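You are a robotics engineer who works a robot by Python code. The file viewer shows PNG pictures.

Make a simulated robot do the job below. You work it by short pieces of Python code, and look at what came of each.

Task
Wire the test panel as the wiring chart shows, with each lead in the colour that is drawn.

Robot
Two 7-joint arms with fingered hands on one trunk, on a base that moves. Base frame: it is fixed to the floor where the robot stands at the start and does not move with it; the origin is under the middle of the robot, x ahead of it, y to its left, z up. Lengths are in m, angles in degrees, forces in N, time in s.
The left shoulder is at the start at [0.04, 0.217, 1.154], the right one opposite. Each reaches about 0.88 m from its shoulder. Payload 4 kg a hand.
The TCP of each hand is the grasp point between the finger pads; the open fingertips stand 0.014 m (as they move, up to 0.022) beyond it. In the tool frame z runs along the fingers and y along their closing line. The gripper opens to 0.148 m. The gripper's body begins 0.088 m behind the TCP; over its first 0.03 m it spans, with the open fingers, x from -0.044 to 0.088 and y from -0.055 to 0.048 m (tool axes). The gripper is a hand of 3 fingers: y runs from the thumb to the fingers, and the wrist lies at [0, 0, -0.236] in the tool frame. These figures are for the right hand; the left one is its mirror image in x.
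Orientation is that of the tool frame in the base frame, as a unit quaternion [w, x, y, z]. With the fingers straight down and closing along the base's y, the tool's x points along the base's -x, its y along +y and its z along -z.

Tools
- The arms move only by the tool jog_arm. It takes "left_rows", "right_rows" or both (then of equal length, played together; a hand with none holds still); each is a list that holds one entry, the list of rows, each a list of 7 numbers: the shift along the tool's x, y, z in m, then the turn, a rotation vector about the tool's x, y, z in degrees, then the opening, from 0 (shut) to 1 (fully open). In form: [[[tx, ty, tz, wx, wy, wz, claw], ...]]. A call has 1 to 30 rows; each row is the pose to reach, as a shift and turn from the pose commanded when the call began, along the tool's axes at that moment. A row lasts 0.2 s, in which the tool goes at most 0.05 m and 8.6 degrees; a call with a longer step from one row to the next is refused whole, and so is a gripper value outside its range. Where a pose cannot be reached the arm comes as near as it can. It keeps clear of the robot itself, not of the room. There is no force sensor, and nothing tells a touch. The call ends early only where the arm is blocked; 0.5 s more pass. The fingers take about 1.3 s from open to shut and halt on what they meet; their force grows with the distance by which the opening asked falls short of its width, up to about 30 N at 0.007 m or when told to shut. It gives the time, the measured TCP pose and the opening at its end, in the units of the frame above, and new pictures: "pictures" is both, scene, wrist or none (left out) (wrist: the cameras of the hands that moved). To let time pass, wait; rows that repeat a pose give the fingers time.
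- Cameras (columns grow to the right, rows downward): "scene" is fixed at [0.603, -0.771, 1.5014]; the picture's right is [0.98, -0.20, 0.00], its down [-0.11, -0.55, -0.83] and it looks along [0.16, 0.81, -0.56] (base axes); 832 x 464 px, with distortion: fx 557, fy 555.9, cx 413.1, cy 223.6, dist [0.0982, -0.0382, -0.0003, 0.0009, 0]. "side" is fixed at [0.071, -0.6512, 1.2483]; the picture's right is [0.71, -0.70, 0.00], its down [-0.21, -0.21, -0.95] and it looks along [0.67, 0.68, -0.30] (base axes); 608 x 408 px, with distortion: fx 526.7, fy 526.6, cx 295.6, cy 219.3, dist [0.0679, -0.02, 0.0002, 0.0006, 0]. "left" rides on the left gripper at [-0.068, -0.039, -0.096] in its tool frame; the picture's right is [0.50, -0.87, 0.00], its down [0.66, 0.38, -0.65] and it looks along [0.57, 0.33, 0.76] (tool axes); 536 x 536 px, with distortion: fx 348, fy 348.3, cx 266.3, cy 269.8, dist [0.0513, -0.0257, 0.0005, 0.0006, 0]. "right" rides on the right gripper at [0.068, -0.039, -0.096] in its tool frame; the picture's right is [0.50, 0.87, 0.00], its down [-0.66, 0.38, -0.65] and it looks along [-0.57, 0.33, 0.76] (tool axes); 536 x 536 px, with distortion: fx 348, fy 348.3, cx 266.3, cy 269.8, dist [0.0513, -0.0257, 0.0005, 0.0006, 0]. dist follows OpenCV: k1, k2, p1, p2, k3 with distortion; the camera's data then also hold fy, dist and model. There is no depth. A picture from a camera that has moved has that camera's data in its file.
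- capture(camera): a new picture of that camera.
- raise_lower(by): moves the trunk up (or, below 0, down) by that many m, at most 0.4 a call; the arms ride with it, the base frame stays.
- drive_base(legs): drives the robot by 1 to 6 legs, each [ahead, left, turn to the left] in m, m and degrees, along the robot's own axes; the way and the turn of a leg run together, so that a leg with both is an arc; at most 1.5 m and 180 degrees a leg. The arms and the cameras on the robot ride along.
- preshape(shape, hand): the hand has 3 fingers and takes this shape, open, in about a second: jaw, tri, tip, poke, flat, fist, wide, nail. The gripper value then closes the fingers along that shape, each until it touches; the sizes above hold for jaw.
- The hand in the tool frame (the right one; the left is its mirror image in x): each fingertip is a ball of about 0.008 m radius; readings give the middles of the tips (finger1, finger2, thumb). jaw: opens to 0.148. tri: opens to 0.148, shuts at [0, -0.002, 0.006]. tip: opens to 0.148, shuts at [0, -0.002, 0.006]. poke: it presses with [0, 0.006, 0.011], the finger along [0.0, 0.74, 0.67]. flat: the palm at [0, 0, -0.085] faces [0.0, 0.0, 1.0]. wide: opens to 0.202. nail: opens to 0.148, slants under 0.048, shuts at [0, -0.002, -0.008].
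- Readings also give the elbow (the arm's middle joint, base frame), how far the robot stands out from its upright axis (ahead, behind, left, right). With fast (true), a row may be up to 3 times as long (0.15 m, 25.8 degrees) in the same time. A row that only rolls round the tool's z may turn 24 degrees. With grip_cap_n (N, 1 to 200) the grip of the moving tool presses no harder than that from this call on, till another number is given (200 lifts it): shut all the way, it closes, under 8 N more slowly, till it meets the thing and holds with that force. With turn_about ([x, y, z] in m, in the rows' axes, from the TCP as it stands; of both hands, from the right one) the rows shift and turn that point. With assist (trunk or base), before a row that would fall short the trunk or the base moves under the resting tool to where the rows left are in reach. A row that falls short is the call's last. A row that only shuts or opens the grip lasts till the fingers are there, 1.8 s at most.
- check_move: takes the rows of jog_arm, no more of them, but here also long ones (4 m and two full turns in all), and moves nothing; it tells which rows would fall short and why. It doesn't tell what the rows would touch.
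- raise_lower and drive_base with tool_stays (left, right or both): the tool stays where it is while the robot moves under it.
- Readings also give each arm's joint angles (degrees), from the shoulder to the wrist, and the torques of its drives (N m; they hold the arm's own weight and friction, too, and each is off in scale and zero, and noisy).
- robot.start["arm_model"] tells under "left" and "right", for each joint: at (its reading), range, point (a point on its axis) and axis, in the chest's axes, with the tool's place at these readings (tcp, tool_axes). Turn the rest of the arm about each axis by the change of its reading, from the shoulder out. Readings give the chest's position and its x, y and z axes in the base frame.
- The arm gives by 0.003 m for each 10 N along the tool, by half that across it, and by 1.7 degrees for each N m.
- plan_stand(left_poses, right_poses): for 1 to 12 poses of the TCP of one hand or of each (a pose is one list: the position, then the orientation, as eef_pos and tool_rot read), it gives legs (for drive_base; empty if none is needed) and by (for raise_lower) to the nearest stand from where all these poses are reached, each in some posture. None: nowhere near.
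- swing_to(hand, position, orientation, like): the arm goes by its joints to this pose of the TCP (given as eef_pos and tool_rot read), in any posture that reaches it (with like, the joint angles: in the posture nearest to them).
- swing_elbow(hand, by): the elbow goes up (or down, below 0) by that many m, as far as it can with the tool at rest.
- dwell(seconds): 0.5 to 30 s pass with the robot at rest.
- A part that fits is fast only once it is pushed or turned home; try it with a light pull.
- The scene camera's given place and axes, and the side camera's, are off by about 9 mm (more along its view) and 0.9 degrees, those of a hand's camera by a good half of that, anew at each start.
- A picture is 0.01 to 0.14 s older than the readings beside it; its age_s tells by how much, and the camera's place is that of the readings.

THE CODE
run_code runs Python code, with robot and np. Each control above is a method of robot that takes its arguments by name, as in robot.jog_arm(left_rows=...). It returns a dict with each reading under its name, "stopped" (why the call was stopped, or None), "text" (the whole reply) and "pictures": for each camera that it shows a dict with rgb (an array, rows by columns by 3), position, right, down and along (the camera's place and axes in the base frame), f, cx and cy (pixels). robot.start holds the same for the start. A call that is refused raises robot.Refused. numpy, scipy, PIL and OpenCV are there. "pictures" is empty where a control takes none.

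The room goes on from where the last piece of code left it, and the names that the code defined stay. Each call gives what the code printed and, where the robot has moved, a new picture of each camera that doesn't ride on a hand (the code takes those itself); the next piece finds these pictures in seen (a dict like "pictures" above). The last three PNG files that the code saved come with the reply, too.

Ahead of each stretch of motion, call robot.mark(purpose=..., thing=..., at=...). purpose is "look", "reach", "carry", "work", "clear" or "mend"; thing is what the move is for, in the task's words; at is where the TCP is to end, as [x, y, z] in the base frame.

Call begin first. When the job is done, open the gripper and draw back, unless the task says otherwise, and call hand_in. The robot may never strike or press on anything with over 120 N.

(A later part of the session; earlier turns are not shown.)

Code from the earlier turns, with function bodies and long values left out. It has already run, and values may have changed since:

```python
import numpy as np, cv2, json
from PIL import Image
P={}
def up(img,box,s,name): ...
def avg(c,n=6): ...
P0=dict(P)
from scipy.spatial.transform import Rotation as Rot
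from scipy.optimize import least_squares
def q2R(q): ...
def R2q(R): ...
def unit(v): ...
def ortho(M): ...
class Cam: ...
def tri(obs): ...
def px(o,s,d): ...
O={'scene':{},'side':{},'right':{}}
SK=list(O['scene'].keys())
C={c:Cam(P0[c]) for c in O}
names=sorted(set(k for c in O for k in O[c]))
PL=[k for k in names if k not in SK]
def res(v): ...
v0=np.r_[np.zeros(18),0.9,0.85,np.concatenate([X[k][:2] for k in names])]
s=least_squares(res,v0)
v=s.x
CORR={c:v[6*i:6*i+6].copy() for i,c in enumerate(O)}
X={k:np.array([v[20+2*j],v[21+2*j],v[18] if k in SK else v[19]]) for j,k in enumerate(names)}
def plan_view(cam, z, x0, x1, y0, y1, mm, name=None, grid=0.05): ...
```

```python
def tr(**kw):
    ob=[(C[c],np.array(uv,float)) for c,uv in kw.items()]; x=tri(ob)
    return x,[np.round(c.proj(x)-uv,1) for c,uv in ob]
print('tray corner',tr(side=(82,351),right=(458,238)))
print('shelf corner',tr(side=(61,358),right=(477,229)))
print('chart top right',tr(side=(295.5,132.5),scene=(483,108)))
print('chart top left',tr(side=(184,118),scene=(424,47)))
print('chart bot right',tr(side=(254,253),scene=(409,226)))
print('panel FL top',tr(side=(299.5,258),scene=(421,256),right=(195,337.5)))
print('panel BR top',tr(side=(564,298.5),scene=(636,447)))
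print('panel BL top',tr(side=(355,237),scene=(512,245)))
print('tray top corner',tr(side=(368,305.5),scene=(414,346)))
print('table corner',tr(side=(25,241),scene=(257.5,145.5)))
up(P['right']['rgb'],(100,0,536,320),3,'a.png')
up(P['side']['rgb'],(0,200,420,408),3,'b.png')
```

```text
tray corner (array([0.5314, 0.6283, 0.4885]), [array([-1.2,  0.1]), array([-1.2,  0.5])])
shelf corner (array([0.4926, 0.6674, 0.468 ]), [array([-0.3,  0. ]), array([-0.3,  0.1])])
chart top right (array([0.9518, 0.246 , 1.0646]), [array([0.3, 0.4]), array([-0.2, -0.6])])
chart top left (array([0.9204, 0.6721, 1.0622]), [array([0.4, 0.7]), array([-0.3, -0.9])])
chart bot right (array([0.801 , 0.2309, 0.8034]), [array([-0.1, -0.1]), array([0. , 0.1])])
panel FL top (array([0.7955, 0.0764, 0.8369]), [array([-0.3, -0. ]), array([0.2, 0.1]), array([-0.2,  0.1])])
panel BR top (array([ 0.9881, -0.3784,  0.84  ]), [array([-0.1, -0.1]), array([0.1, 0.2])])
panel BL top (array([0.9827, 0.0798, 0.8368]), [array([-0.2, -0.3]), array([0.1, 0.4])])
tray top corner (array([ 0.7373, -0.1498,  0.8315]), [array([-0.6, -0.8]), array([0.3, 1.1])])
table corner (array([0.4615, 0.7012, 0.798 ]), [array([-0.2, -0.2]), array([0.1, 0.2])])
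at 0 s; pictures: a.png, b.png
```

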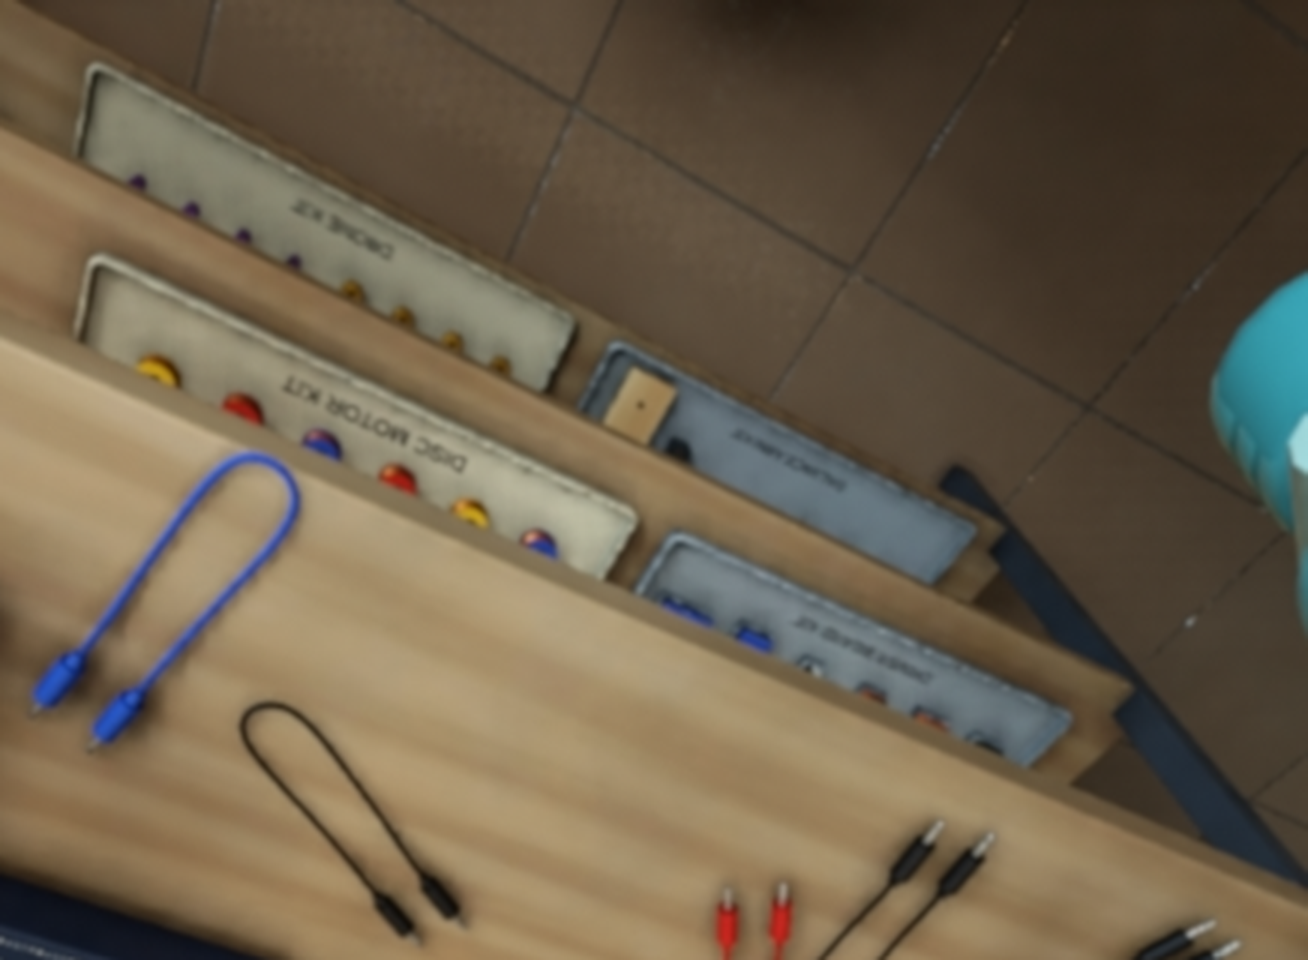

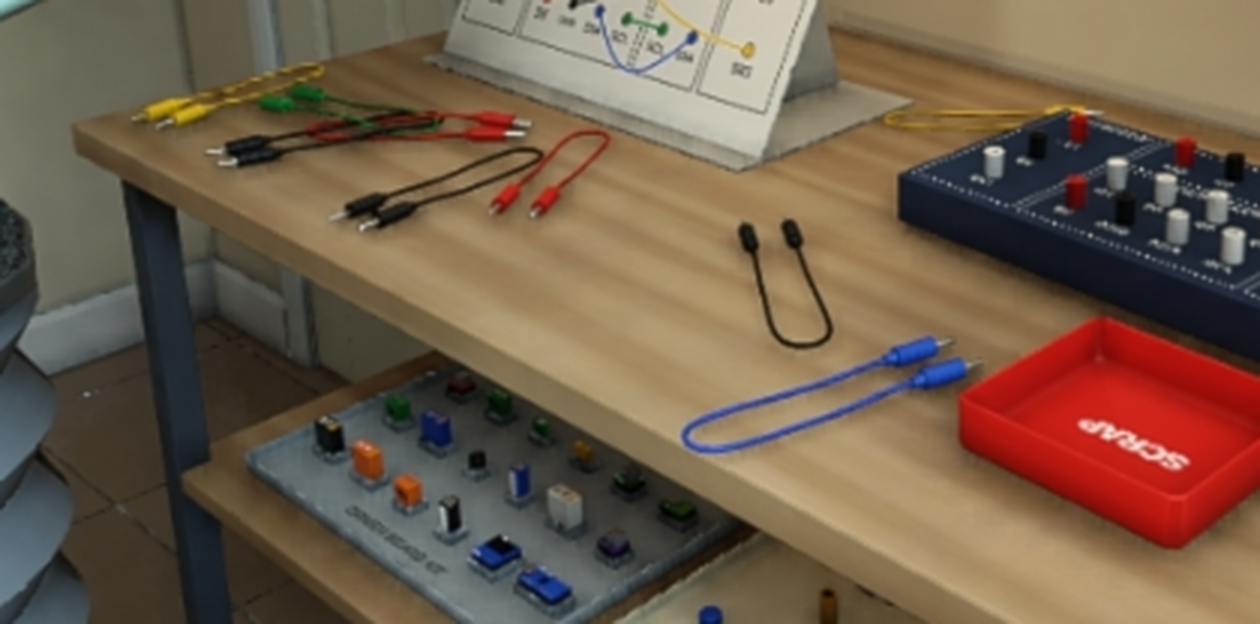

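```python
lib=r'''
AM=robot.start['arm_model']
def rv(v): return Rot.from_rotvec(v).as_matrix()
def Rz(d): return rv([0,0,np.radians(d)])
def _rod(a,t):
    K=np.array([[0,-a[2],a[1]],[a[2],0,-a[0]],[-a[1],a[0],0]]); return np.eye(3)+np.sin(t)*K+(1-np.cos(t))*K@K
AMn={h:dict(at=np.array(AM[h]['at']),rng=np.array(AM[h]['range']),pt=np.array(AM[h]['point']),ax=np.array([unit(a) for a in AM[h]['axis']]),tcp=np.array(AM[h]['tcp']),R=ortho(np.array(AM[h]['tool_axes']).T)) for h in AM}
def chest(b): # b=(x,y,heading,z)
    R=Rz(b[2]); return np.array([b[0],b[1],b[3]])+R@np.array([0.004,0.002,0]),R
def fk(h,q,b):
    m=AMn[h]; t,R=chest(b); pts=[];axs=[]
    for i in range(7):
        p=R@m['pt'][i]+t; a=R@m['ax'][i]; pts.append(p);axs.append(a)
        M=_rod(a,np.radians(q[i]-m['at'][i])); R=M@R; t=M@(t-p)+p
    return R@m['tcp']+t,R@m['R'],np.array(pts),np.array(axs)
def ik(h,p,R,b,q0,it=80,mid=0.0):
    m=AMn[h]; q=np.array(q0,float); lo,hi=m['rng'][:,0]+2,m['rng'][:,1]-2
    for k in range(it):
        pp,RR,pts,axs=fk(h,q,b)
        e=np.r_[p-pp,0.25*Rot.from_matrix(R@RR.T).as_rotvec()]
        if np.linalg.norm(e)<1e-4 and (mid==0 or k>25): break
        J=np.vstack([np.cross(axs,pp-pts).T,0.25*axs.T])
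        for _ in range(3):
            Ji=J.T@np.linalg.inv(J@J.T+1e-4*np.eye(6)); dq=np.degrees(Ji@e)
            blk=((q<=lo)&(dq<0))|((q>=hi)&(dq>0))
            if not blk.any(): break
            J[:,blk]=0
        if mid and k<20:
            u=(q-(lo+hi)/2)/((hi-lo)/2); dq+=(np.eye(7)-Ji@J)@(-mid*u**5)
        n=np.abs(dq).max()
        if n>15: dq*=15/n
        q=np.clip(q+dq,lo,hi)
    return q,np.linalg.norm(e)
def iks(h,p,R,b,n=14,seed=0):
    m=AMn[h]; rg=np.random.default_rng(seed); out=[]
    for i in range(n):
        q0=rg.uniform(m['rng'][:,0]*.8,m['rng'][:,1]*.8); q,e=ik(h,p,R,b,q0,mid=12)
        if e<1e-3:
            mg=np.min(np.minimum(q-m['rng'][:,0],m['rng'][:,1]-q)); out.append((mg,q))
    out.sort(key=lambda t:-t[0]); return out
def Rpick(az,e):
    # fingers point along az, e below the horizontal, thumb on the upper side
    a=np.radians(az);e=np.radians(e); d=np.array([np.cos(a),np.sin(a),0]); U=np.array([0,0,1.])
    z=np.cos(e)*d-np.sin(e)*U; y=-(np.sin(e)*d+np.cos(e)*U); return np.array([np.cross(y,z),y,z]).T
def Rins(az,e):
    # fingers point along az, e below the horizontal, thumb on the lower side
    return Rpick(az,e)@np.diag([-1.,-1,1])
'''
exec(lib); open('lib1.py','w').write(lib)
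S=robot.start
for h in ['left','right']: print(fk(h,S[h+'_joint angles'],(0,0,0.1,1.1534))[0],S[h+'_eef_pos'])
B=(0.22,0,0,1.1534)
def show(nm,h,p,R,b=B):
    o=iks(h,np.array(p),R,b)
    print(nm,h,len(o))
    seenq=[]
    for mg,q in o:
        key=(q[5]>0,)
        if key in seenq: continue
        seenq.append(key); print('   ',round(mg),np.round(q),'elbow',fk(h,q,b)[2][3].round(2))
for k in ['R12','SR0V','SL12','GSDA','V5']: show('ins '+k,'right',X[k]+[0,0,.02],Rins(0,45))
for k in ['L12','SL12','SL0V','V5','SCL']: show('ins '+k,'left',X[k]+[0,0,.02],Rins(-20,45))
for k,az in [('K3a',57),('Ba',-6)]: show('pick '+k,'right',X[k],Rpick(az,45))
for k,az in [('R2a',-148),('K2a',190),('K1a',178),('R1a',-58),('Ga',104),('Y1a',195)]: show('pick '+k,'left',X[k],Rpick(az,45))
```

```text
[0.3881 0.4471 1.048 ] [0.3922, 0.4486, 1.0434]
[ 0.3781 -0.0223  1.1231] [0.3818, -0.0217, 1.1204]
ins R12 right 11
    60 [ 53.  37. -42.  79.  58. -75.  48.] elbow [ 0.52 -0.42  0.99]
    24 [  86.   45. -105.   79. -140.   46. -134.] elbow [ 0.54 -0.45  1.13]
ins SR0V right 9
    46 [ 54.  23. -42.  79.  49. -85.  59.] elbow [ 0.55 -0.34  0.97]
    17 [  90.   31. -111.   79. -147.   53. -120.] elbow [ 0.59 -0.38  1.14]
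ins SL12 right 6
    31 [  92.   11. -116.   72.   66.  -60.  102.] elbow [ 0.62 -0.26  1.15]
    17 [  91.   11. -116.   72. -147.   60. -110.] elbow [ 0.62 -0.26  1.15]
ins GSDA right 9
    36 [ 77.  50. -92. 108.  55. -73.  94.] elbow [ 0.51 -0.48  1.09]
    2 [ 100.   45. -127.  108. -162.   58. -101.] elbow [ 0.54 -0.46  1.18]
ins V5 right 5
    11 [  31.  -12.  -19.  102.   22. -113.   53.] elbow [ 0.47 -0.13  0.87]
    5 [ 100.   12. -126.  102. -159.   74.  -87.] elbow [ 0.62 -0.27  1.2 ]
ins L12 left 8
    22 [  88.   17. -109.   77. -142.   48. -128.] elbow [0.62 0.3  1.13]
    13 [ 45. -10. -11.  77.  32. -92.  23.] elbow [0.53 0.15 0.92]
ins SL12 left 6
    26 [  88.    3. -112.   61. -134.   46. -129.] elbow [0.63 0.21 1.13]
    11 [ 52. -12. -24.  61.  29. -82.  33.] elbow [0.56 0.13 0.96]
ins SL0V left 6
    19 [  88.   -4. -112.   54. -131.   46. -131.] elbow [0.62 0.16 1.13]
    9 [ 56. -14. -31.  54.  29. -77.  38.] elbow [0.57 0.11 0.98]
ins V5 left 7
    14 [  36.   -9.  -29.   95.   35. -106.   47.] elbow [0.49 0.14 0.88]
    6 [  92.   11. -115.   95. -158.   64. -107.] elbow [0.62 0.26 1.16]
ins SCL left 5
    15 [  92.   -8. -116.   76. -149.   62. -107.] elbow [0.62 0.14 1.16]
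    6 [ 47. -17. -44.  76.  30. -96.  60.] elbow [0.53 0.09 0.93]
pick K3a right 3
    26 [  35.    8.  -54.  107.   56.  -87. -146.] elbow [ 0.48 -0.24  0.87]
pick Ba right 5
    15 [ 55.  22. -93. 129. 135. 142.  44.] elbow [ 0.55 -0.33  0.95]
    15 [  17.    9.  -49.  129.   32. -135.  -82.] elbow [ 0.39 -0.25  0.81]
pick R2a left 8
    15 [  86.   -8.  122.   72.  -78. -121.   15.] elbow [0.62 0.19 1.12]
    4 [  74.   49.  -97.   72.  -97.  117. -168.] elbow [0.51 0.47 1.08]
pick K2a left 6
    9 [  83.  -14.  114.   88.  -91. -105.  -23.] elbow [0.62 0.15 1.1 ]
    2 [ 56. -16.  72.  88.   9. 162.  40.] elbow [0.56 0.15 0.96]
pick K1a left 6
    28 [  75.    5.  104.   69.  -93. -103.  -38.] elbow [0.61 0.28 1.06]
    2 [ 50.   9.  60.  69.  23. 162.  29.] elbow [0.54 0.3  0.94]
pick R1a left 9
    67 [ 25.  70. -36.  77. -80.  70. -96.] elbow [0.34 0.55 1.04]
    30 [  82.   15.  117.   77.  -19. -133.   75.] elbow [0.6  0.34 1.09]
pick Ga left 9
    36 [  23.   14.   29.   98.    3. -128.  -81.] elbow [0.42 0.32 0.84]
    17 [ 92.  -1. 130.  98.  50.   9.  43.] elbow [0.63 0.24 1.15]
pick Y1a left 0
at 0 s; pictures: none, as the robot has not moved
```

```python
lib=r'''
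from scipy.spatial.transform import Slerp
ST={'r':robot.start}
CMD={h:[np.array(robot.start[h+'_eef_pos']),q2R(robot.start[h+'_tool_rot']),1.0] for h in ['left','right']}
def pose(h,r=None):
    r=r or ST['r']; return np.array(r[h+'_eef_pos']),q2R(r[h+'_tool_rot'])
def base(r=None):
    r=r or ST['r']; b=r['robot x, y, heading']; return (b[0],b[1],b[2],r['chest position'][2])
def row(p0,R0,p,R,g):
    return [float(v) for v in np.r_[R0.T@(p-p0),np.degrees(Rot.from_matrix(R0.T@R).as_rotvec()),g]]
def slerp(R0,R1,t): return R0@rv(t*Rot.from_matrix(R0.T@R1).as_rotvec())
def ang(R0,R1): return np.degrees(np.linalg.norm(Rot.from_matrix(R0.T@R1).as_rotvec()))
def chk(h,poses,off=np.zeros(3)):
    p0,R0,g=CMD[h]; rows=[row(p0,R0,np.array(p)-off,R,g) for p,R in poses]
    r=robot.check_move(**{h+'_rows':[rows]}); return r
'''
exec(lib); open('lib2.py','w').write(lib)
off=np.array([0.21,0.0,0])
for e in [45,55]:
    R=Rpick(-148,e); print(ang(CMD['left'][1],R))
    r=chk('left',[(X['R2a']+[0,0,.06],R),(X['R2a'],R)],off); print(r.keys()); print(r['text'])
def selfm(h,p,R,b,n=40):
    o=iks(h,np.array(p),R,b,n=n); out=[]
    for mg,q in o:
        if all(np.abs(q-q2).max()>20 for _,q2 in out): out.append((mg,q))
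    for mg,q in out: print('   ',round(mg),np.round(q),'elbow',fk(h,q,b)[2][3].round(2))
    return out
for b in [(0.21,0,0,1.153),(0.21,0.1,0,1.153),(0.21,0.1,0,1.28)]:
  for e in [45,55]:
    print(b,e); selfm('left',X['R2a'],Rpick(-148,e),b)
```

```text
72.15360433190028
dict_keys(['stopped', 'text', 'left hand would fall short', 'left fingertips at the last pose, as now bent (base frame)', 'pictures'])
left hand would fall short: row 1, 2 (row 1: joint 1, 7 at its end (1 is at the shoulder); short by 0.02 m and 6.0 degrees; another posture of the arm reaches the last pose; with assist the robot looks for a place from which the rows are in reach)
left fingertips at the last pose, as now bent (base frame): [[0.465, 0.251, 0.774], [0.389, 0.372, 0.774], [0.353, 0.265, 0.86]]
66.91707681849365
dict_keys(['stopped', 'text', 'left hand would fall short', 'left fingertips at the last pose, as now bent (base frame)', 'pictures'])
left hand would fall short: row 2 (row 2: joint 1, 2 at its end (1 is at the shoulder); short by 0.045 m and 0.0 degrees; another posture of the arm reaches the last pose; with assist the robot looks for a place from which the rows are in reach)
left fingertips at the last pose, as now bent (base frame): [[0.469, 0.254, 0.779], [0.394, 0.375, 0.778], [0.346, 0.261, 0.849]]
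(0.21, 0, 0, 1.153) 45
    16 [  86.   -7.  123.   69.  -77. -123.   19.] elbow [0.61 0.2  1.12]
    15 [ 85.  -8. 120.  69.  19. 125. 112.] elbow [0.61 0.19 1.11]
    12 [  78.  -11.  105.   69.  -51. -142.   27.] elbow [0.6  0.18 1.07]
    4 [  63.   47.  -77.   69.  160. -132.  103.] elbow [0.5  0.46 1.04]
    2 [  76.   47. -101.   69.  -95.  117. -170.] elbow [0.51 0.46 1.08]
(0.21, 0, 0, 1.153) 55
    17 [  62.   51.  -74.   82.  147. -123.  104.] elbow [0.48 0.48 1.05]
    16 [  77.   51.  -98.   82.  -99.  107. -156.] elbow [0.49 0.48 1.09]
    14 [  79.   51. -102.   82.  150. -105.   90.] elbow [0.5  0.48 1.1 ]
    10 [  89.  -13.  120.   82.  -79. -109.    5.] elbow [0.61 0.16 1.14]
    10 [ 89. -13. 119.  82.  31. 110. 114.] elbow [0.61 0.16 1.13]
    6 [  80.  -17.  103.   82.  -57. -128.   11.] elbow [0.6  0.14 1.08]
    6 [  70.  -17.   86.   82.  -27. -152.   28.] elbow [0.59 0.14 1.03]
    5 [  55.   49.  -60.   82. -131.  134. -167.] elbow [0.47 0.47 1.02]
(0.21, 0.1, 0, 1.153) 45
    20 [  71.   40.  -92.   77.  -95.  111. -152.] elbow [0.53 0.53 1.06]
    13 [  56.   37.  -63.   77. -125.  134. -159.] elbow [0.51 0.52 0.99]
    9 [  60.   39.  -72.   77.  155. -126.  114.] elbow [0.52 0.52 1.01]
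    6 [  74.   40.  -98.   77.  158. -108.   97.] elbow [0.54 0.53 1.07]
    4 [ 89. -19. 127.  77.  25. 119. 122.] elbow [0.6  0.22 1.13]
    4 [  89.  -19.  127.   77.  -75. -119.   22.] elbow [0.6  0.22 1.13]
(0.21, 0.1, 0, 1.153) 55
    32 [  73.   43.  -92.   88. -100.  103. -140.] elbow [0.52 0.55 1.07]
    22 [  54.   40.  -60.   88. -130.  130. -150.] elbow [0.5  0.53 0.99]
    21 [  62.   42.  -74.   88.  143. -117.  115.] elbow [0.51 0.54 1.03]
    19 [ 76.  43. -97.  88. 145. -99. 102.] elbow [0.53 0.54 1.08]
    3 [ 98. -20. 137.  88.  33.  95. 132.] elbow [0.6  0.21 1.18]
    2 [ 98. -21. 136.  88. -88. -96.   9.] elbow [0.6  0.21 1.18]
(0.21, 0.1, 0, 1.28) 45
    28 [  46.   27.  -57.   55.  136. -130.  100.] elbow [0.5  0.46 1.06]
    15 [  59.   31.  -92.   55.  149. -106.   83.] elbow [0.53 0.48 1.11]
    11 [  73.  -12.  128.   55.  -73. -111.   27.] elbow [0.59 0.26 1.16]
    11 [ 72. -12. 126.  55.  36. 112. 134.] elbow [0.59 0.26 1.16]
    8 [  60.   31.  -94.   55.  -96.  105. -164.] elbow [0.54 0.48 1.12]
    8 [  67.  -15.  111.   55.  -51. -124.   32.] elbow [0.58 0.25 1.13]
    6 [  57.  -17.   86.   55.  -14. -147.   50.] elbow [0.55 0.24 1.09]
    4 [  53.  -16.   76.   55.    7. -160.   63.] elbow [0.54 0.24 1.07]
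    3 [  50.   29.  -68.   55. -124.  121. -169.] elbow [0.51 0.47 1.08]
(0.21, 0.1, 0, 1.28) 55
    39 [  42.   31.  -53.   71.  125. -124.  105.] elbow [0.48 0.48 1.05]
    27 [ 64.  36. -99.  71. 137. -90.  86.] elbow [0.53 0.51 1.14]
    25 [  64.   36.  -99.   71.  -96.   90. -147.] elbow [0.53 0.51 1.14]
    11 [  42.   31.  -55.   71. -141.  124. -161.] elbow [0.48 0.49 1.05]
    4 [ 78. -19. 129.  71.  46.  95. 134.] elbow [0.59 0.22 1.19]
    4 [ 77. -19. 126.  71. -74. -97.  12.] elbow [0.59 0.22 1.18]
at 0 s; pictures: scene, side
```

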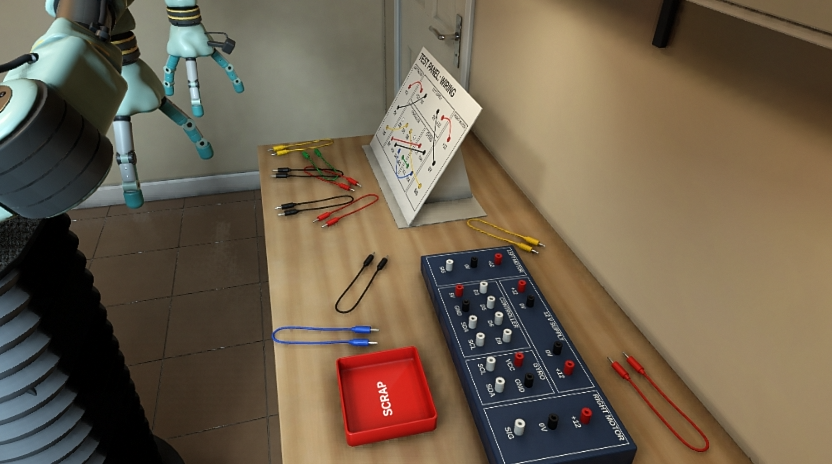

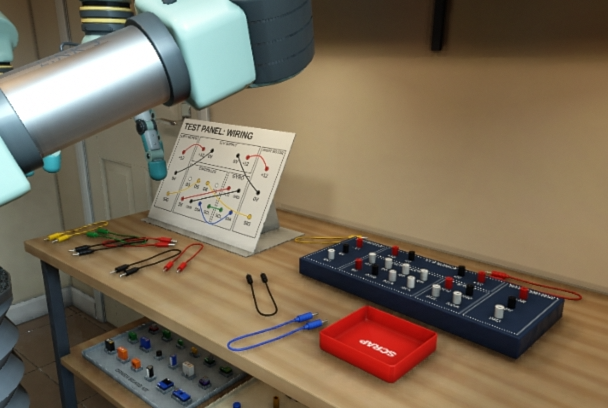

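```python
lib=r'''
def margin(h,q):
    m=AMn[h]; return np.min(np.minimum(q-m['rng'][:,0],m['rng'][:,1]-q))
def best(h,p,R,b,q0):
    q,e=ik(h,np.array(p),R,b,q0,mid=15)
    q,e=ik(h,np.array(p),R,b,q,mid=15)
    return (margin(h,q) if e<1e-3 else -1),q
'''
exec(lib); open('lib3.py','w').write(lib)
qLp=[70,40,-95,75,-96,100,-147]; qLi=[80,20,-100,75,-135,50,-120]; qRi=[65,20,-70,75,55,-75,75]
for by in [0.0,0.05,0.1,0.15]:
  for bz in [1.153,1.22]:
    b=(0.22,by,0,bz); o=[]
    o.append(best('left',X['R2a'],Rpick(-148,48),b,qLp))
    o.append(best('left',X['L12']+[0,0,.02],Rins(-35,45),b,qLi))
    o.append(best('right',X['SL12']+[0,0,.02],Rins(10,45),b,qRi))
    o.append(best('left',X['K2a'],Rpick(190,48),b,qLp))
    print(b,[round(m) for m,q in o],[np.round(q) for m,q in o[:3]])
```

```text
(0.22, 0.0, 0, 1.153) [9, 26, 38, -1] [array([  77.,   50., -102.,   76.,  -94.,  111., -163.]), array([  94.,   17., -121.,   73., -114.,   26., -146.]), array([ 66.,  15., -68.,  74.,  53., -76.,  69.])]
(0.22, 0.0, 0, 1.22) [5, 25, 36, -1] [array([  69.,   45., -101.,   67.,  -94.,  107., -167.]), array([  86.,   15., -122.,   66., -119.,   20., -141.]), array([ 60.,  13., -68.,  67.,  45., -67.,  65.])]
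(0.22, 0.05, 0, 1.153) [18, 28, 45, 4] [array([  75.,   46.,  -99.,   80.,  -93.,  107., -154.]), array([  93.,   11., -119.,   69., -116.,   29., -143.]), array([ 65.,  22., -66.,  77.,  55., -75.,  65.])]
(0.22, 0.05, 0, 1.22) [14, 27, 42, 2] [array([  68.,   42.,  -99.,   72.,  -94.,  103., -158.]), array([  85.,    9., -120.,   62., -121.,   24., -140.]), array([ 59.,  19., -66.,  71.,  48., -66.,  61.])]
(0.22, 0.1, 0, 1.153) [26, 27, 50, 12] [array([  74.,   42.,  -97.,   83.,  -92.,  104., -146.]), array([  91.,    4., -118.,   63., -116.,   31., -143.]), array([ 64.,  27., -65.,  79.,  58., -72.,  60.])]
(0.22, 0.1, 0, 1.22) [22, 25, 48, 10] [array([  67.,   39.,  -97.,   75.,  -93.,  100., -150.]), array([  84.,    2., -119.,   56., -119.,   26., -142.]), array([ 59.,  25., -65.,  73.,  50., -63.,  57.])]
(0.22, 0.15, 0, 1.153) [33, 20, 56, 20] [array([  73.,   37.,  -95.,   84.,  -91.,  101., -139.]), array([  89.,   -3., -116.,   55., -114.,   34., -147.]), array([ 64.,  33., -64.,  79.,  61., -68.,  54.])]
(0.22, 0.15, 0, 1.22) [29, 17, 53, 17] [array([  67.,   34.,  -96.,   76.,  -93.,   97., -143.]), array([  81.,   -6., -116.,   46., -114.,   28., -149.]), array([ 58.,  30., -64.,  73.,  54., -59.,  51.])]
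at 0 s; pictures: none, as the robot has not moved
```

```python
cl=Cam(P0['left'])
pts=np.array([(412,2),(396,35),(386,75),(385,110),(397,143),(425,172),(460,186),(485,189)],float)
for z in [0.05,0.1,0.15,0.2,0.25,0.3]:
    w=cl.onz(pts,z); print(z,np.hypot(w[:,0],w[:,1]).round(3),np.degrees(np.arctan2(w[:,1],w[:,0])).round())
up(P0['left']['rgb'],(336,0,536,240),4,'a.png')
```

```text
0.05 [0.257 0.255 0.258 0.27  0.288 0.33  0.382 0.419] [ 33.  48.  69.  89. 112. 139. 161. 172.]
0.1 [0.273 0.272 0.272 0.278 0.286 0.312 0.352 0.382] [ 34.  48.  66.  85. 107. 134. 157. 169.]
0.15 [0.289 0.288 0.286 0.287 0.286 0.297 0.323 0.346] [ 34.  47.  64.  80. 101. 128. 152. 165.]
0.2 [0.306 0.305 0.301 0.297 0.288 0.286 0.298 0.312] [ 35.  47.  61.  77.  96. 122. 146. 160.]
0.25 [0.322 0.321 0.316 0.309 0.293 0.278 0.275 0.281] [ 36.  46.  59.  73.  91. 115. 139. 154.]
0.3 [0.338 0.338 0.331 0.322 0.301 0.274 0.258 0.254] [ 36.  46.  58.  70.  86. 108. 132. 147.]
at 0 s; pictures: a.png
```

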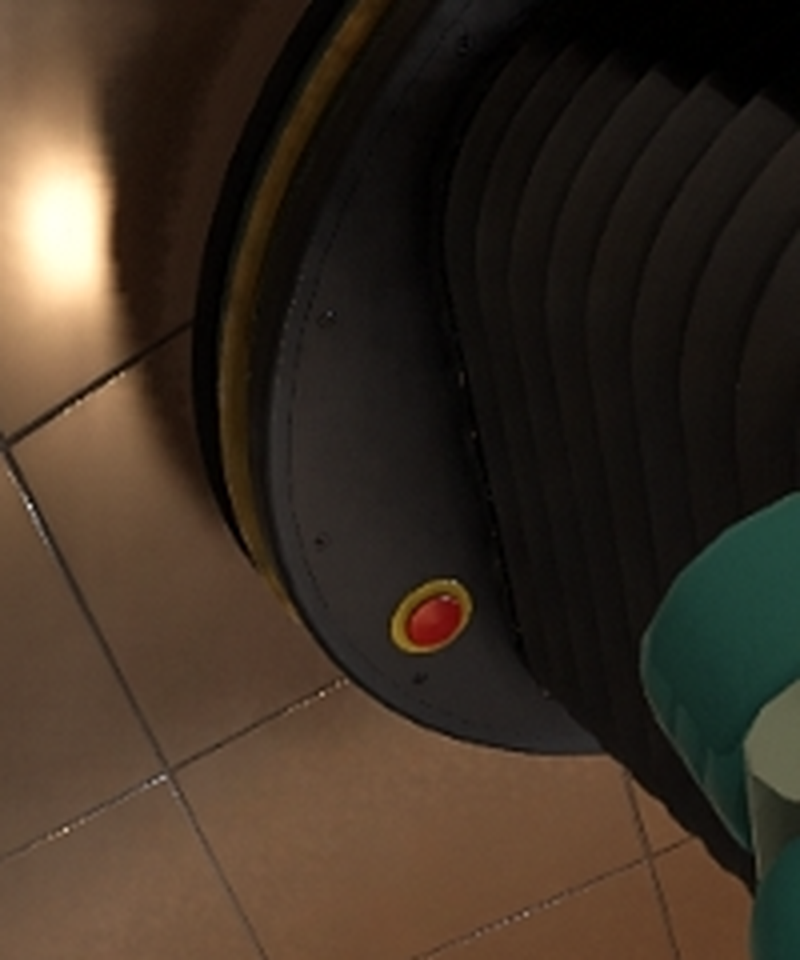

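```python
lib=r'''
LOG=[]
def upd(r,quiet=False):
    ST['r']=r; LOG.append({k:v for k,v in r.items() if k not in('pictures',)})
    if r.get('stopped'): print('STOPPED',r['stopped'])
    ex=[k for k in r if k not in robot.start and k!='pictures']
    for k in ex: print(k,':',r[k])
    return r
def sync(h):
    p,R=pose(h); CMD[h][0]=p; CMD[h][1]=R
def status(h):
    r=ST['r']; p,R=pose(h)
    print(h,'t',r['t'],'p',p,'err mm',np.round((p-CMD[h][0])*1e3,1),'deg',round(ang(R,CMD[h][1]),2),'gap',r[h+'_finger_gap'],'q',np.round(r[h+'_joint angles']),'elb',r[h+'_elbow'])
    print('   tips',r[h+'_fingertips'],'tau',r[h+'_joint torques'])
def drive(legs,**kw):
    r=upd(robot.drive_base(legs=legs,**kw)); sync('left'); sync('right'); print('base',base()); return r
PICS=[]
def grab(c,n=3,keep=True):
    p=avg(c,n); cam=Cam(p,CORR[c]); cam.name=c; cam.raw=p; cam.st=ST['r']
    if keep: PICS.append(cam); cam.id=len(PICS)-1
    return cam
def save(cam,name,box=None,s=2,marks=None):
    im=cam.rgb; H,W=im.shape[:2]
    if box is None: box=(0,0,W,H)
    x0,y0,x1,y1=[int(v) for v in box]
    a=np.array(Image.fromarray(im).crop((x0,y0,x1,y1)).resize((int((x1-x0)*s),int((y1-y0)*s)),Image.BICUBIC))
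    if marks is not None:
        for m in marks:
            u,v=(cam.proj(m)-[x0,y0]+.5)*s-.5
            if abs(u)<5000 and abs(v)<5000: cv2.drawMarker(a,(int(round(u)),int(round(v))),(255,0,255),cv2.MARKER_CROSS,7,1)
    if name: Image.fromarray(a).save(name)
    return a
def around(cam,Xw,half):
    u,v=cam.proj(Xw); return (int(u-half),int(v-half),int(u-half)+2*half,int(v-half)+2*half)
def tips(h,r=None):
    r=r or ST['r']; p,R=pose(h,r); return p+np.array(r[h+'_fingertips'])@R.T
'''
exec(lib); open('lib4.py','w').write(lib)
robot.mark(purpose='reach',thing='red lead',at=[0.635,0.277,0.81])
r=drive([[0.22,0.12,0]]); print(r['text'])
cl=grab('left'); cr=grab('right')
save(cl,'a.png',marks=list(X.values())+list(tips('left'))); save(cr,'b.png',marks=list(X.values())+list(tips('right')))
```

```text
base (0.2195, 0.1212, 0.4, 1.1523)
t: 2.7
left_eef_pos: [0.6105, 0.5662, 1.0436]
left_tool_rot: [-0.001, -0.001, 1.0, 0.0]
left_finger_gap: 0.1476
left_shape: jaw
left_fingertips: [[-0.0709, 0.041, 0.0057], [0.0712, 0.0411, 0.006], [0.0009, -0.0819, 0.0065]]
left_joint angles: [-14.7, 130.9, 1.8, 107.2, -76.0, 77.7, -96.5]
left_joint torques: [5.83, 12.53, 6.34, -3.18, 0.05, -0.09, 0.04]
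left_elbow: [0.3478, 0.61, 1.379]
right_eef_pos: [0.6005, 0.0977, 1.1194]
right_tool_rot: [-0.001, -0.001, 1.0, -0.001]
right_finger_gap: 0.148
right_shape: jaw
right_fingertips: [[0.0705, 0.0408, 0.0054], [-0.0709, 0.0418, 0.0065], [0.0004, -0.0822, 0.0065]]
right_joint angles: [109.4, 16.4, -74.9, 106.4, -112.8, 130.1, 138.3]
right_joint torques: [16.9, -0.17, 7.46, -4.16, -0.04, -0.13, 0.16]
right_elbow: [0.5944, -0.1728, 1.2796]
trunk travel left (down, up): [-0.325, 0.181]
robot x, y, heading: [0.2195, 0.1212, 0.4]
stands out: [0.486, 0.276, 0.57, 0.352]
chest position: [0.2225, 0.1208, 1.1523]
chest axes: [[1.0, 0.0019, -0.0033], [-0.0019, 1.0, -0.0013], [0.0033, 0.0013, 1.0]]
at 3 s; pictures: scene, side, a.png, b.png
```

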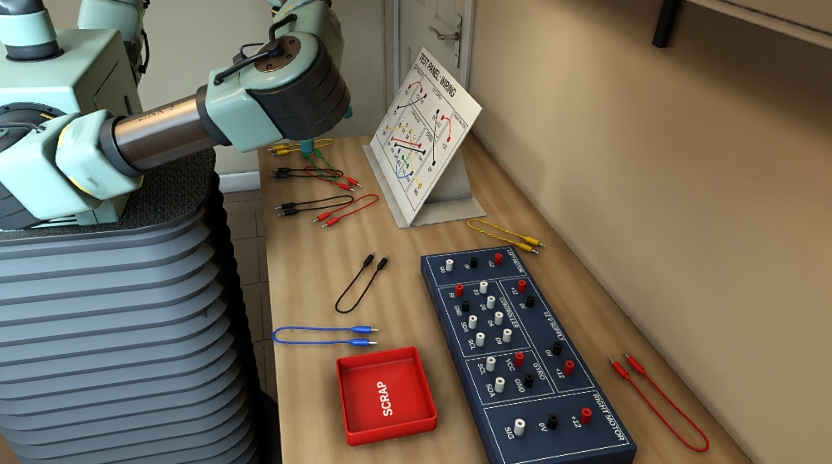

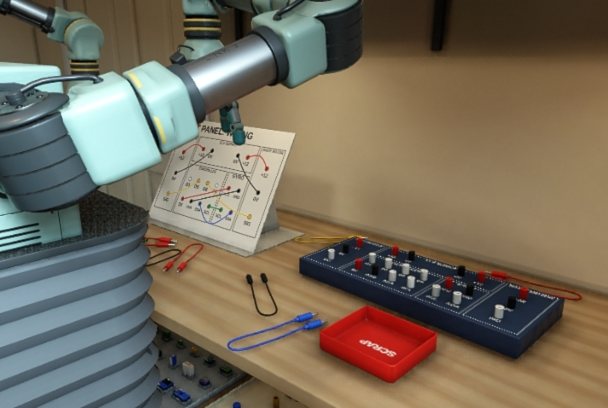

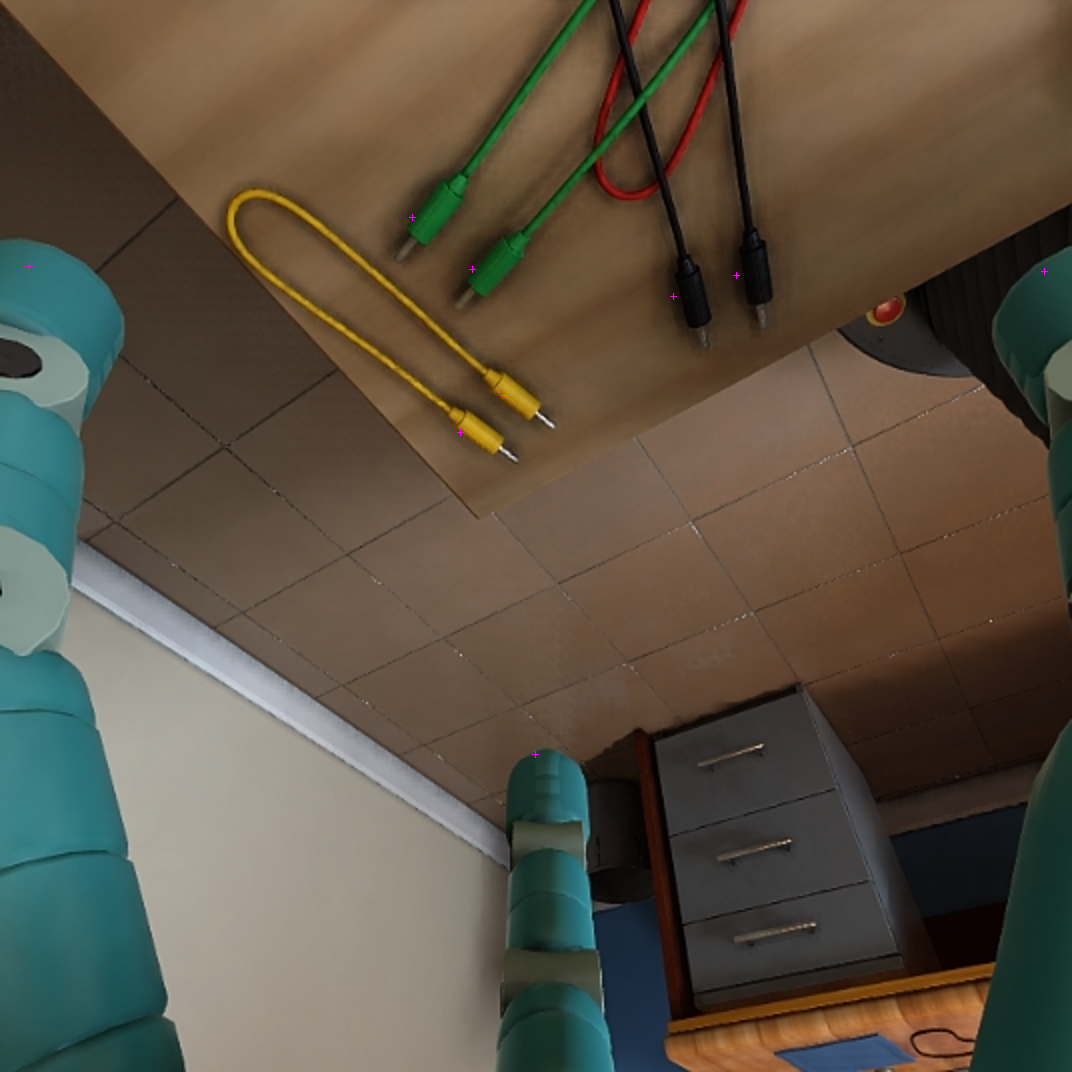

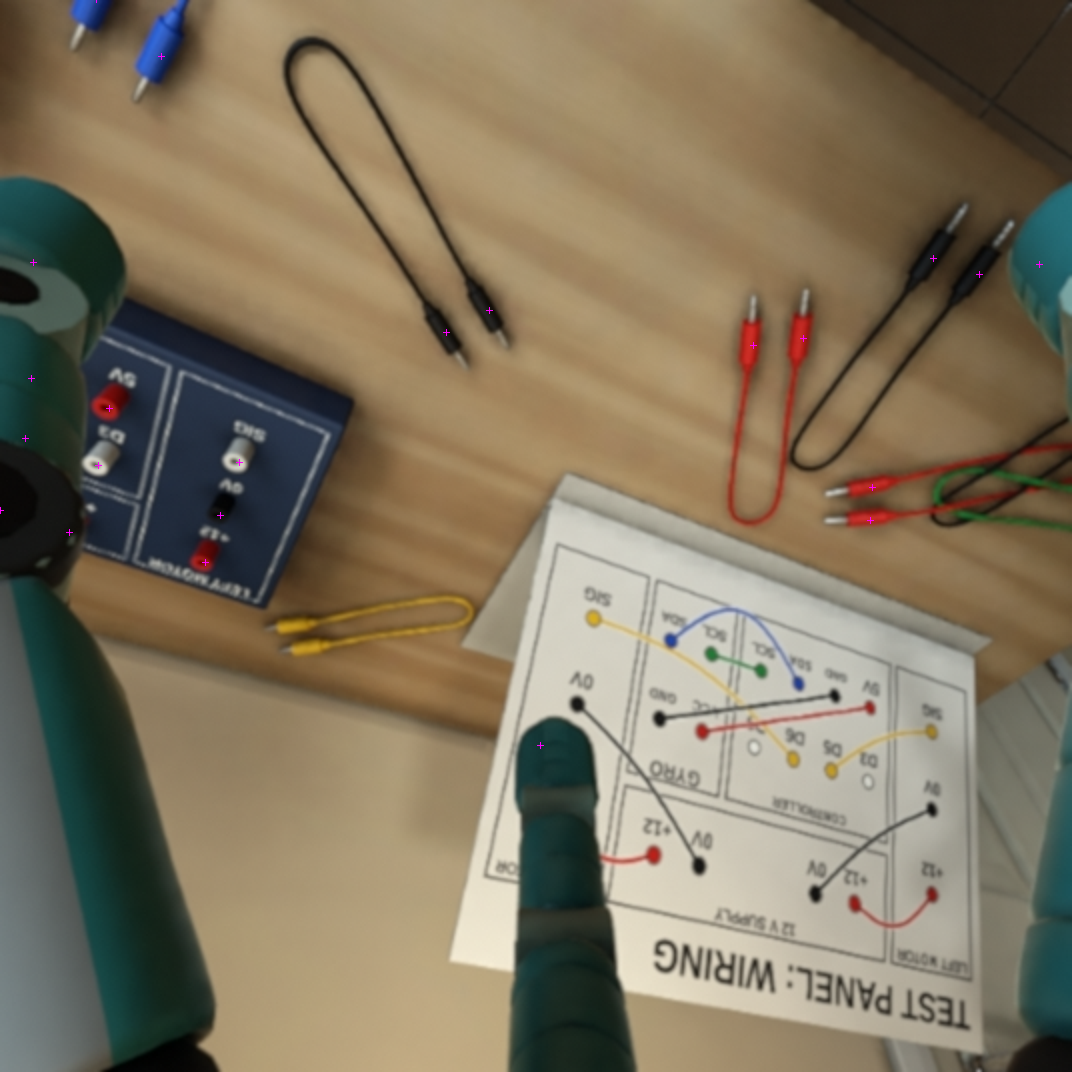

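```python
for h,c0,c1 in [('left',Cam(P0['left']),cl),('right',Cam(P0['right']),cr)]:
    for c,st in [(c0,robot.start),(c1,ST['r'])]:
        p,R=pose(h,st); print(h,R.T@(c.p0-p),(R.T@c.R0).T.round(4).ravel())
r=robot.capture(camera='left'); print({k:v for k,v in r.items() if k not in('pictures',)})
save(cl,'a.png',box=(100,0,400,250),s=4.5)
```

```text
left [-0.0687 -0.0378 -0.0949] [ 0.5006 -0.8657 -0.0008  0.6549  0.3793 -0.6537  0.5661  0.3267  0.7568]
left [-0.0669 -0.0377 -0.0943] [ 0.4981 -0.8671 -0.0009  0.6566  0.3779 -0.6527  0.5663  0.3246  0.7576]
right [ 0.0682 -0.038  -0.0944] [ 0.5004  0.8658  0.0015 -0.6543  0.3793 -0.6542 -0.567   0.3264  0.7563]
right [ 0.0673 -0.0396 -0.0954] [ 0.499   0.8666 -0.0007 -0.6554  0.3769 -0.6545 -0.5669  0.3271  0.756 ]
{'stopped': None, 'text': 'taken', 'taken': ''}
at 3 s; pictures: a.png
```

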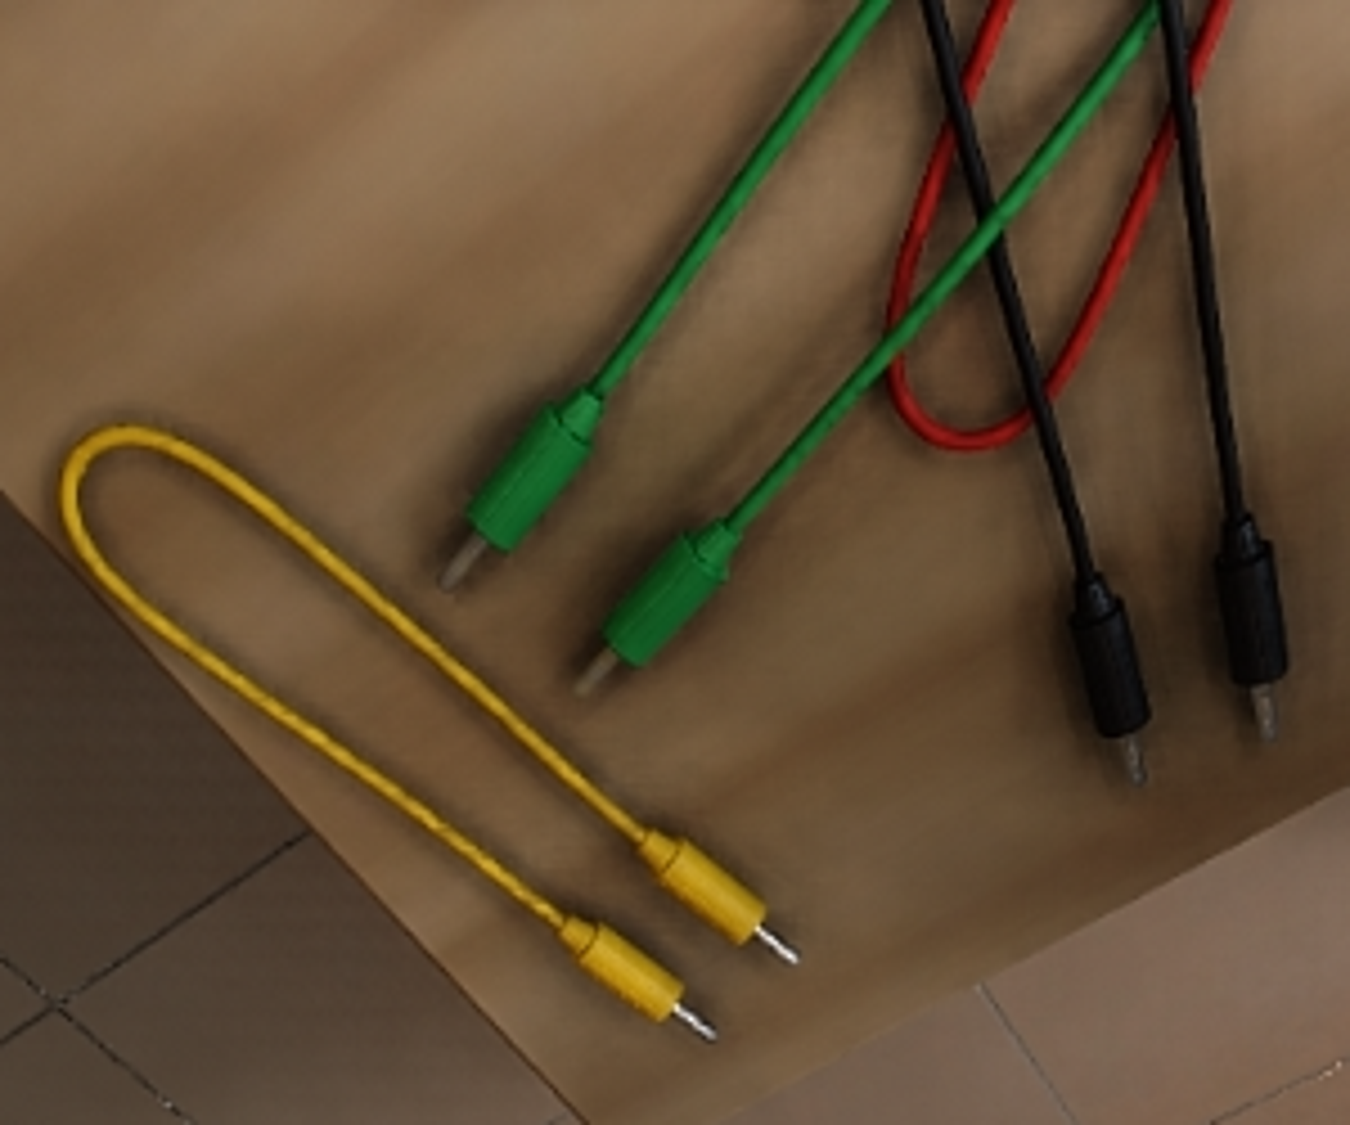

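```python
lib=r'''
PINCH=np.array([0,0.008,0.006])
def jpath(h,q0,q1,b,n=8):
    for t in np.linspace(0,1,n+1):
        q=np.array(q0)*(1-t)+np.array(q1)*t; p,R,pts,_=fk(h,q,b)
        print(round(t,2),'tcp',p.round(3),'z',R[:,2].round(2),'wrist',pts[5].round(2),'elb',pts[3].round(2))
def swing(h,p,R,like=None):
    kw=dict(hand=h,position=[float(v) for v in p],orientation=[float(v) for v in R2q(R)])
    if like is not None: kw['like']=[float(v) for v in like]
    r=upd(robot.swing_to(**kw)); CMD[h][0]=np.array(p,float); CMD[h][1]=R.copy(); status(h); return r
def Q(h): return np.array(ST['r'][h+'_joint angles'])
def bnow():
    r=ST['r']; c=r['chest position']; a=r['chest axes'][0]; return (c[0]-0.004,c[1]-0.002,np.degrees(np.arctan2(a[1],a[0])),c[2])
'''
exec(lib); open('lib5.py','w').write(lib)
Rg=Rpick(-144,47); d=np.array([np.cos(np.radians(-144)),np.sin(np.radians(-144)),0])
pre=X['R2b']-0.03*d+[0,0,0.11]
m,q=best('left',pre,Rg,bnow(),qLp); print(m,q)
jpath('left',Q('left'),q,bnow())
```

```text
28.364562082893457 [  86.0254   38.8933  -95.9304   78.7929  -87.141   113.7115 -143.6354]
0.0 tcp [0.606 0.566 1.047] z [ 0.01  0.   -1.  ] wrist [0.6  0.57 1.28] elb [0.35 0.61 1.38]
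0.12 tcp [0.572 0.613 1.024] z [ 0.04 -0.15 -0.99] wrist [0.56 0.65 1.26] elb [0.29 0.66 1.33]
0.25 tcp [0.551 0.622 0.979] z [ 0.05 -0.34 -0.94] wrist [0.54 0.7  1.2 ] elb [0.27 0.69 1.26]
0.38 tcp [0.551 0.595 0.929] z [ 0.03 -0.52 -0.85] wrist [0.54 0.72 1.13] elb [0.27 0.7  1.19]
0.5 tcp [0.57  0.54  0.891] z [-0.04 -0.66 -0.75] wrist [0.58 0.7  1.07] elb [0.31 0.7  1.12]
0.62 tcp [0.596 0.471 0.872] z [-0.17 -0.73 -0.66] wrist [0.64 0.64 1.03] elb [0.36 0.68 1.08]
0.75 tcp [0.621 0.4   0.873] z [-0.33 -0.71 -0.63] wrist [0.7  0.57 1.02] elb [0.43 0.64 1.07]
0.88 tcp [0.642 0.339 0.889] z [-0.47 -0.59 -0.65] wrist [0.75 0.48 1.04] elb [0.5  0.6  1.09]
1.0 tcp [0.659 0.294 0.916] z [-0.55 -0.4  -0.73] wrist [0.79 0.39 1.09] elb [0.56 0.54 1.13]
at 3 s; pictures: none, as the robot has not moved
```

```python
pre=X['R2b']-0.025*d+[0,0,0.125]
m,q=best('left',pre,Rg,bnow(),qLp)
robot.mark(purpose='reach',thing='red lead',at=[0.64,0.28,0.812])
swing('left',pre,Rg,q)
cl=grab('left'); save(cl,'a.png',marks=list(X.values())+list(tips('left')))
p,R=pose('left'); print(R.T@(cl.p0-p))
```

```text
left t 7.8 p [0.6546 0.2914 0.9309] err mm [-0.3  0.1  0.1] deg 0.27 gap 0.1476 q [  87.   40.  -94.   83.  -87.  114. -140.] elb [0.5549, 0.5505, 1.1403]
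   tips [[-0.0709, 0.041, 0.0057], [0.0712, 0.0411, 0.006], [0.0009, -0.0819, 0.0065]] tau [12.29, 0.11, 8.5, 0.47, 0.94, 0.18, 0.13]
[-0.0678 -0.0383 -0.0979]
at 8 s; pictures: scene, side, a.png
```

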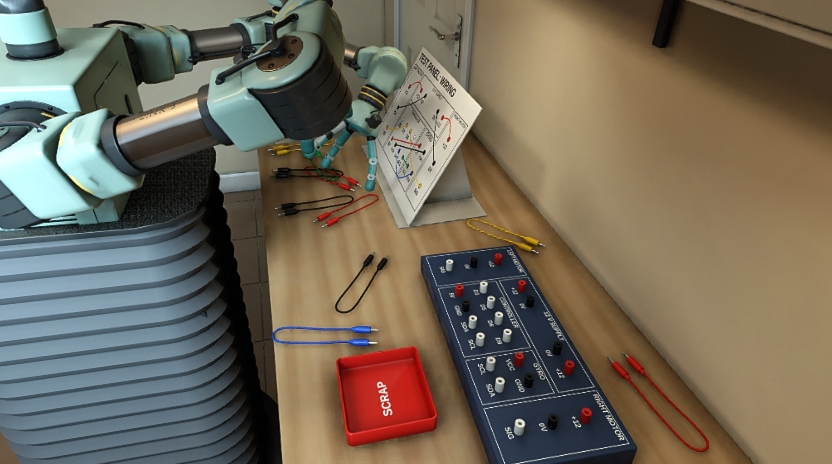

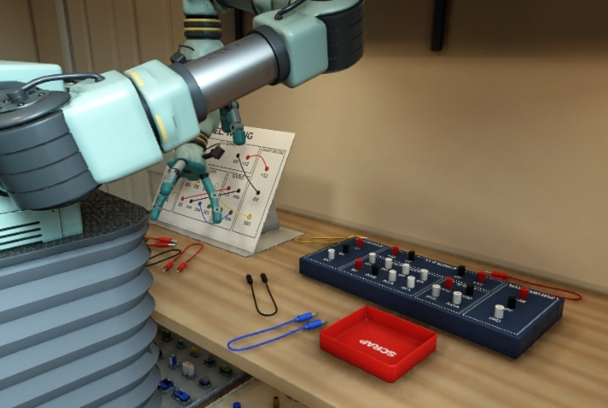

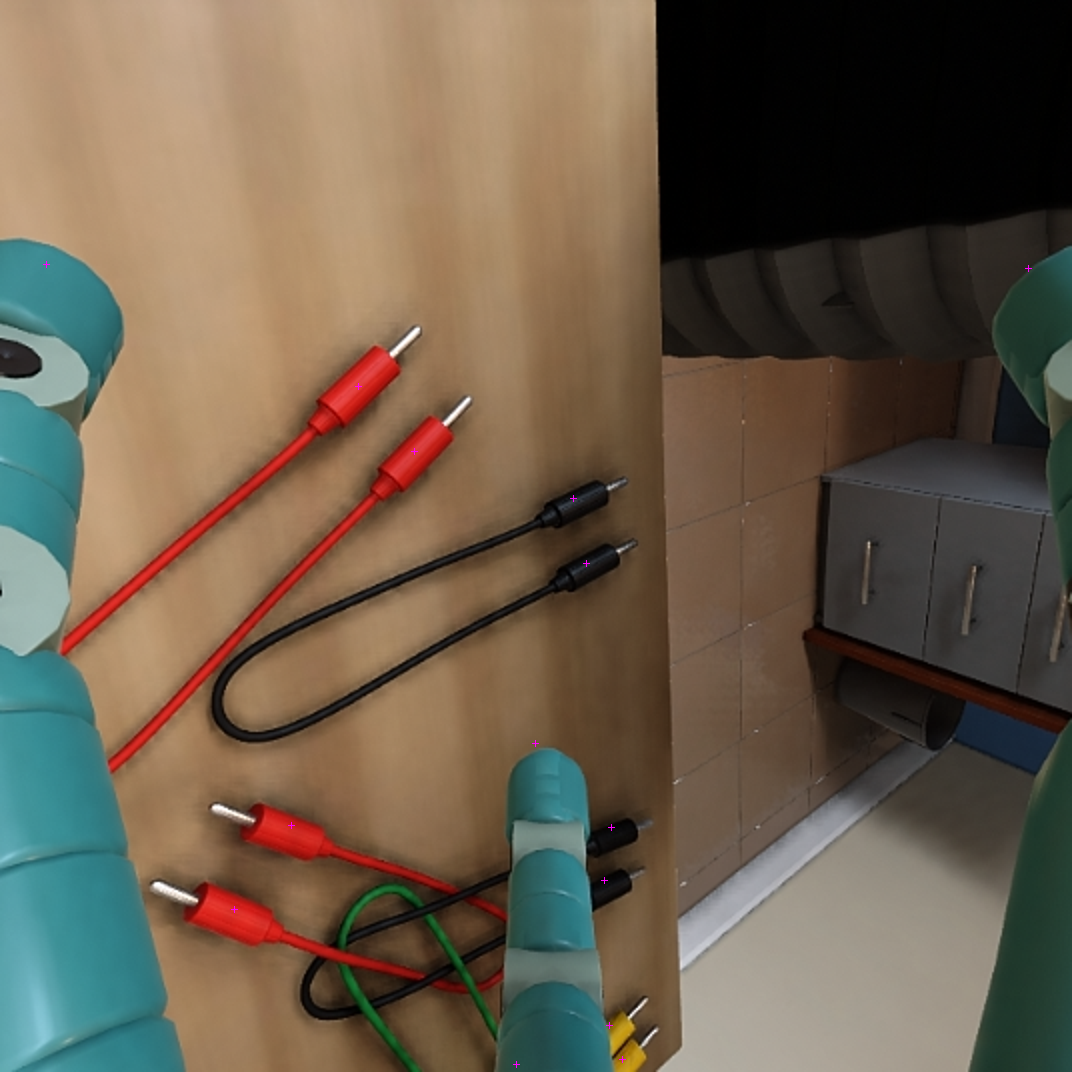

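```python
save(cl,'a.png',box=(145,150,255,260),s=9)
save(cl,'b.png',box=(60,385,200,490),s=8)
cs=grab('scene'); cd=grab('side')
a=save(cs,None,box=(290,100,410,235),s=6,marks=list(tips('left')))
b=save(cd,None,box=(130,105,260,240),s=6,marks=list(tips('left'))+list(tips('right')))
Image.fromarray(np.hstack([a,b])).save('c.png')
```

```text
at 8 s; pictures: a.png, b.png, c.png
```

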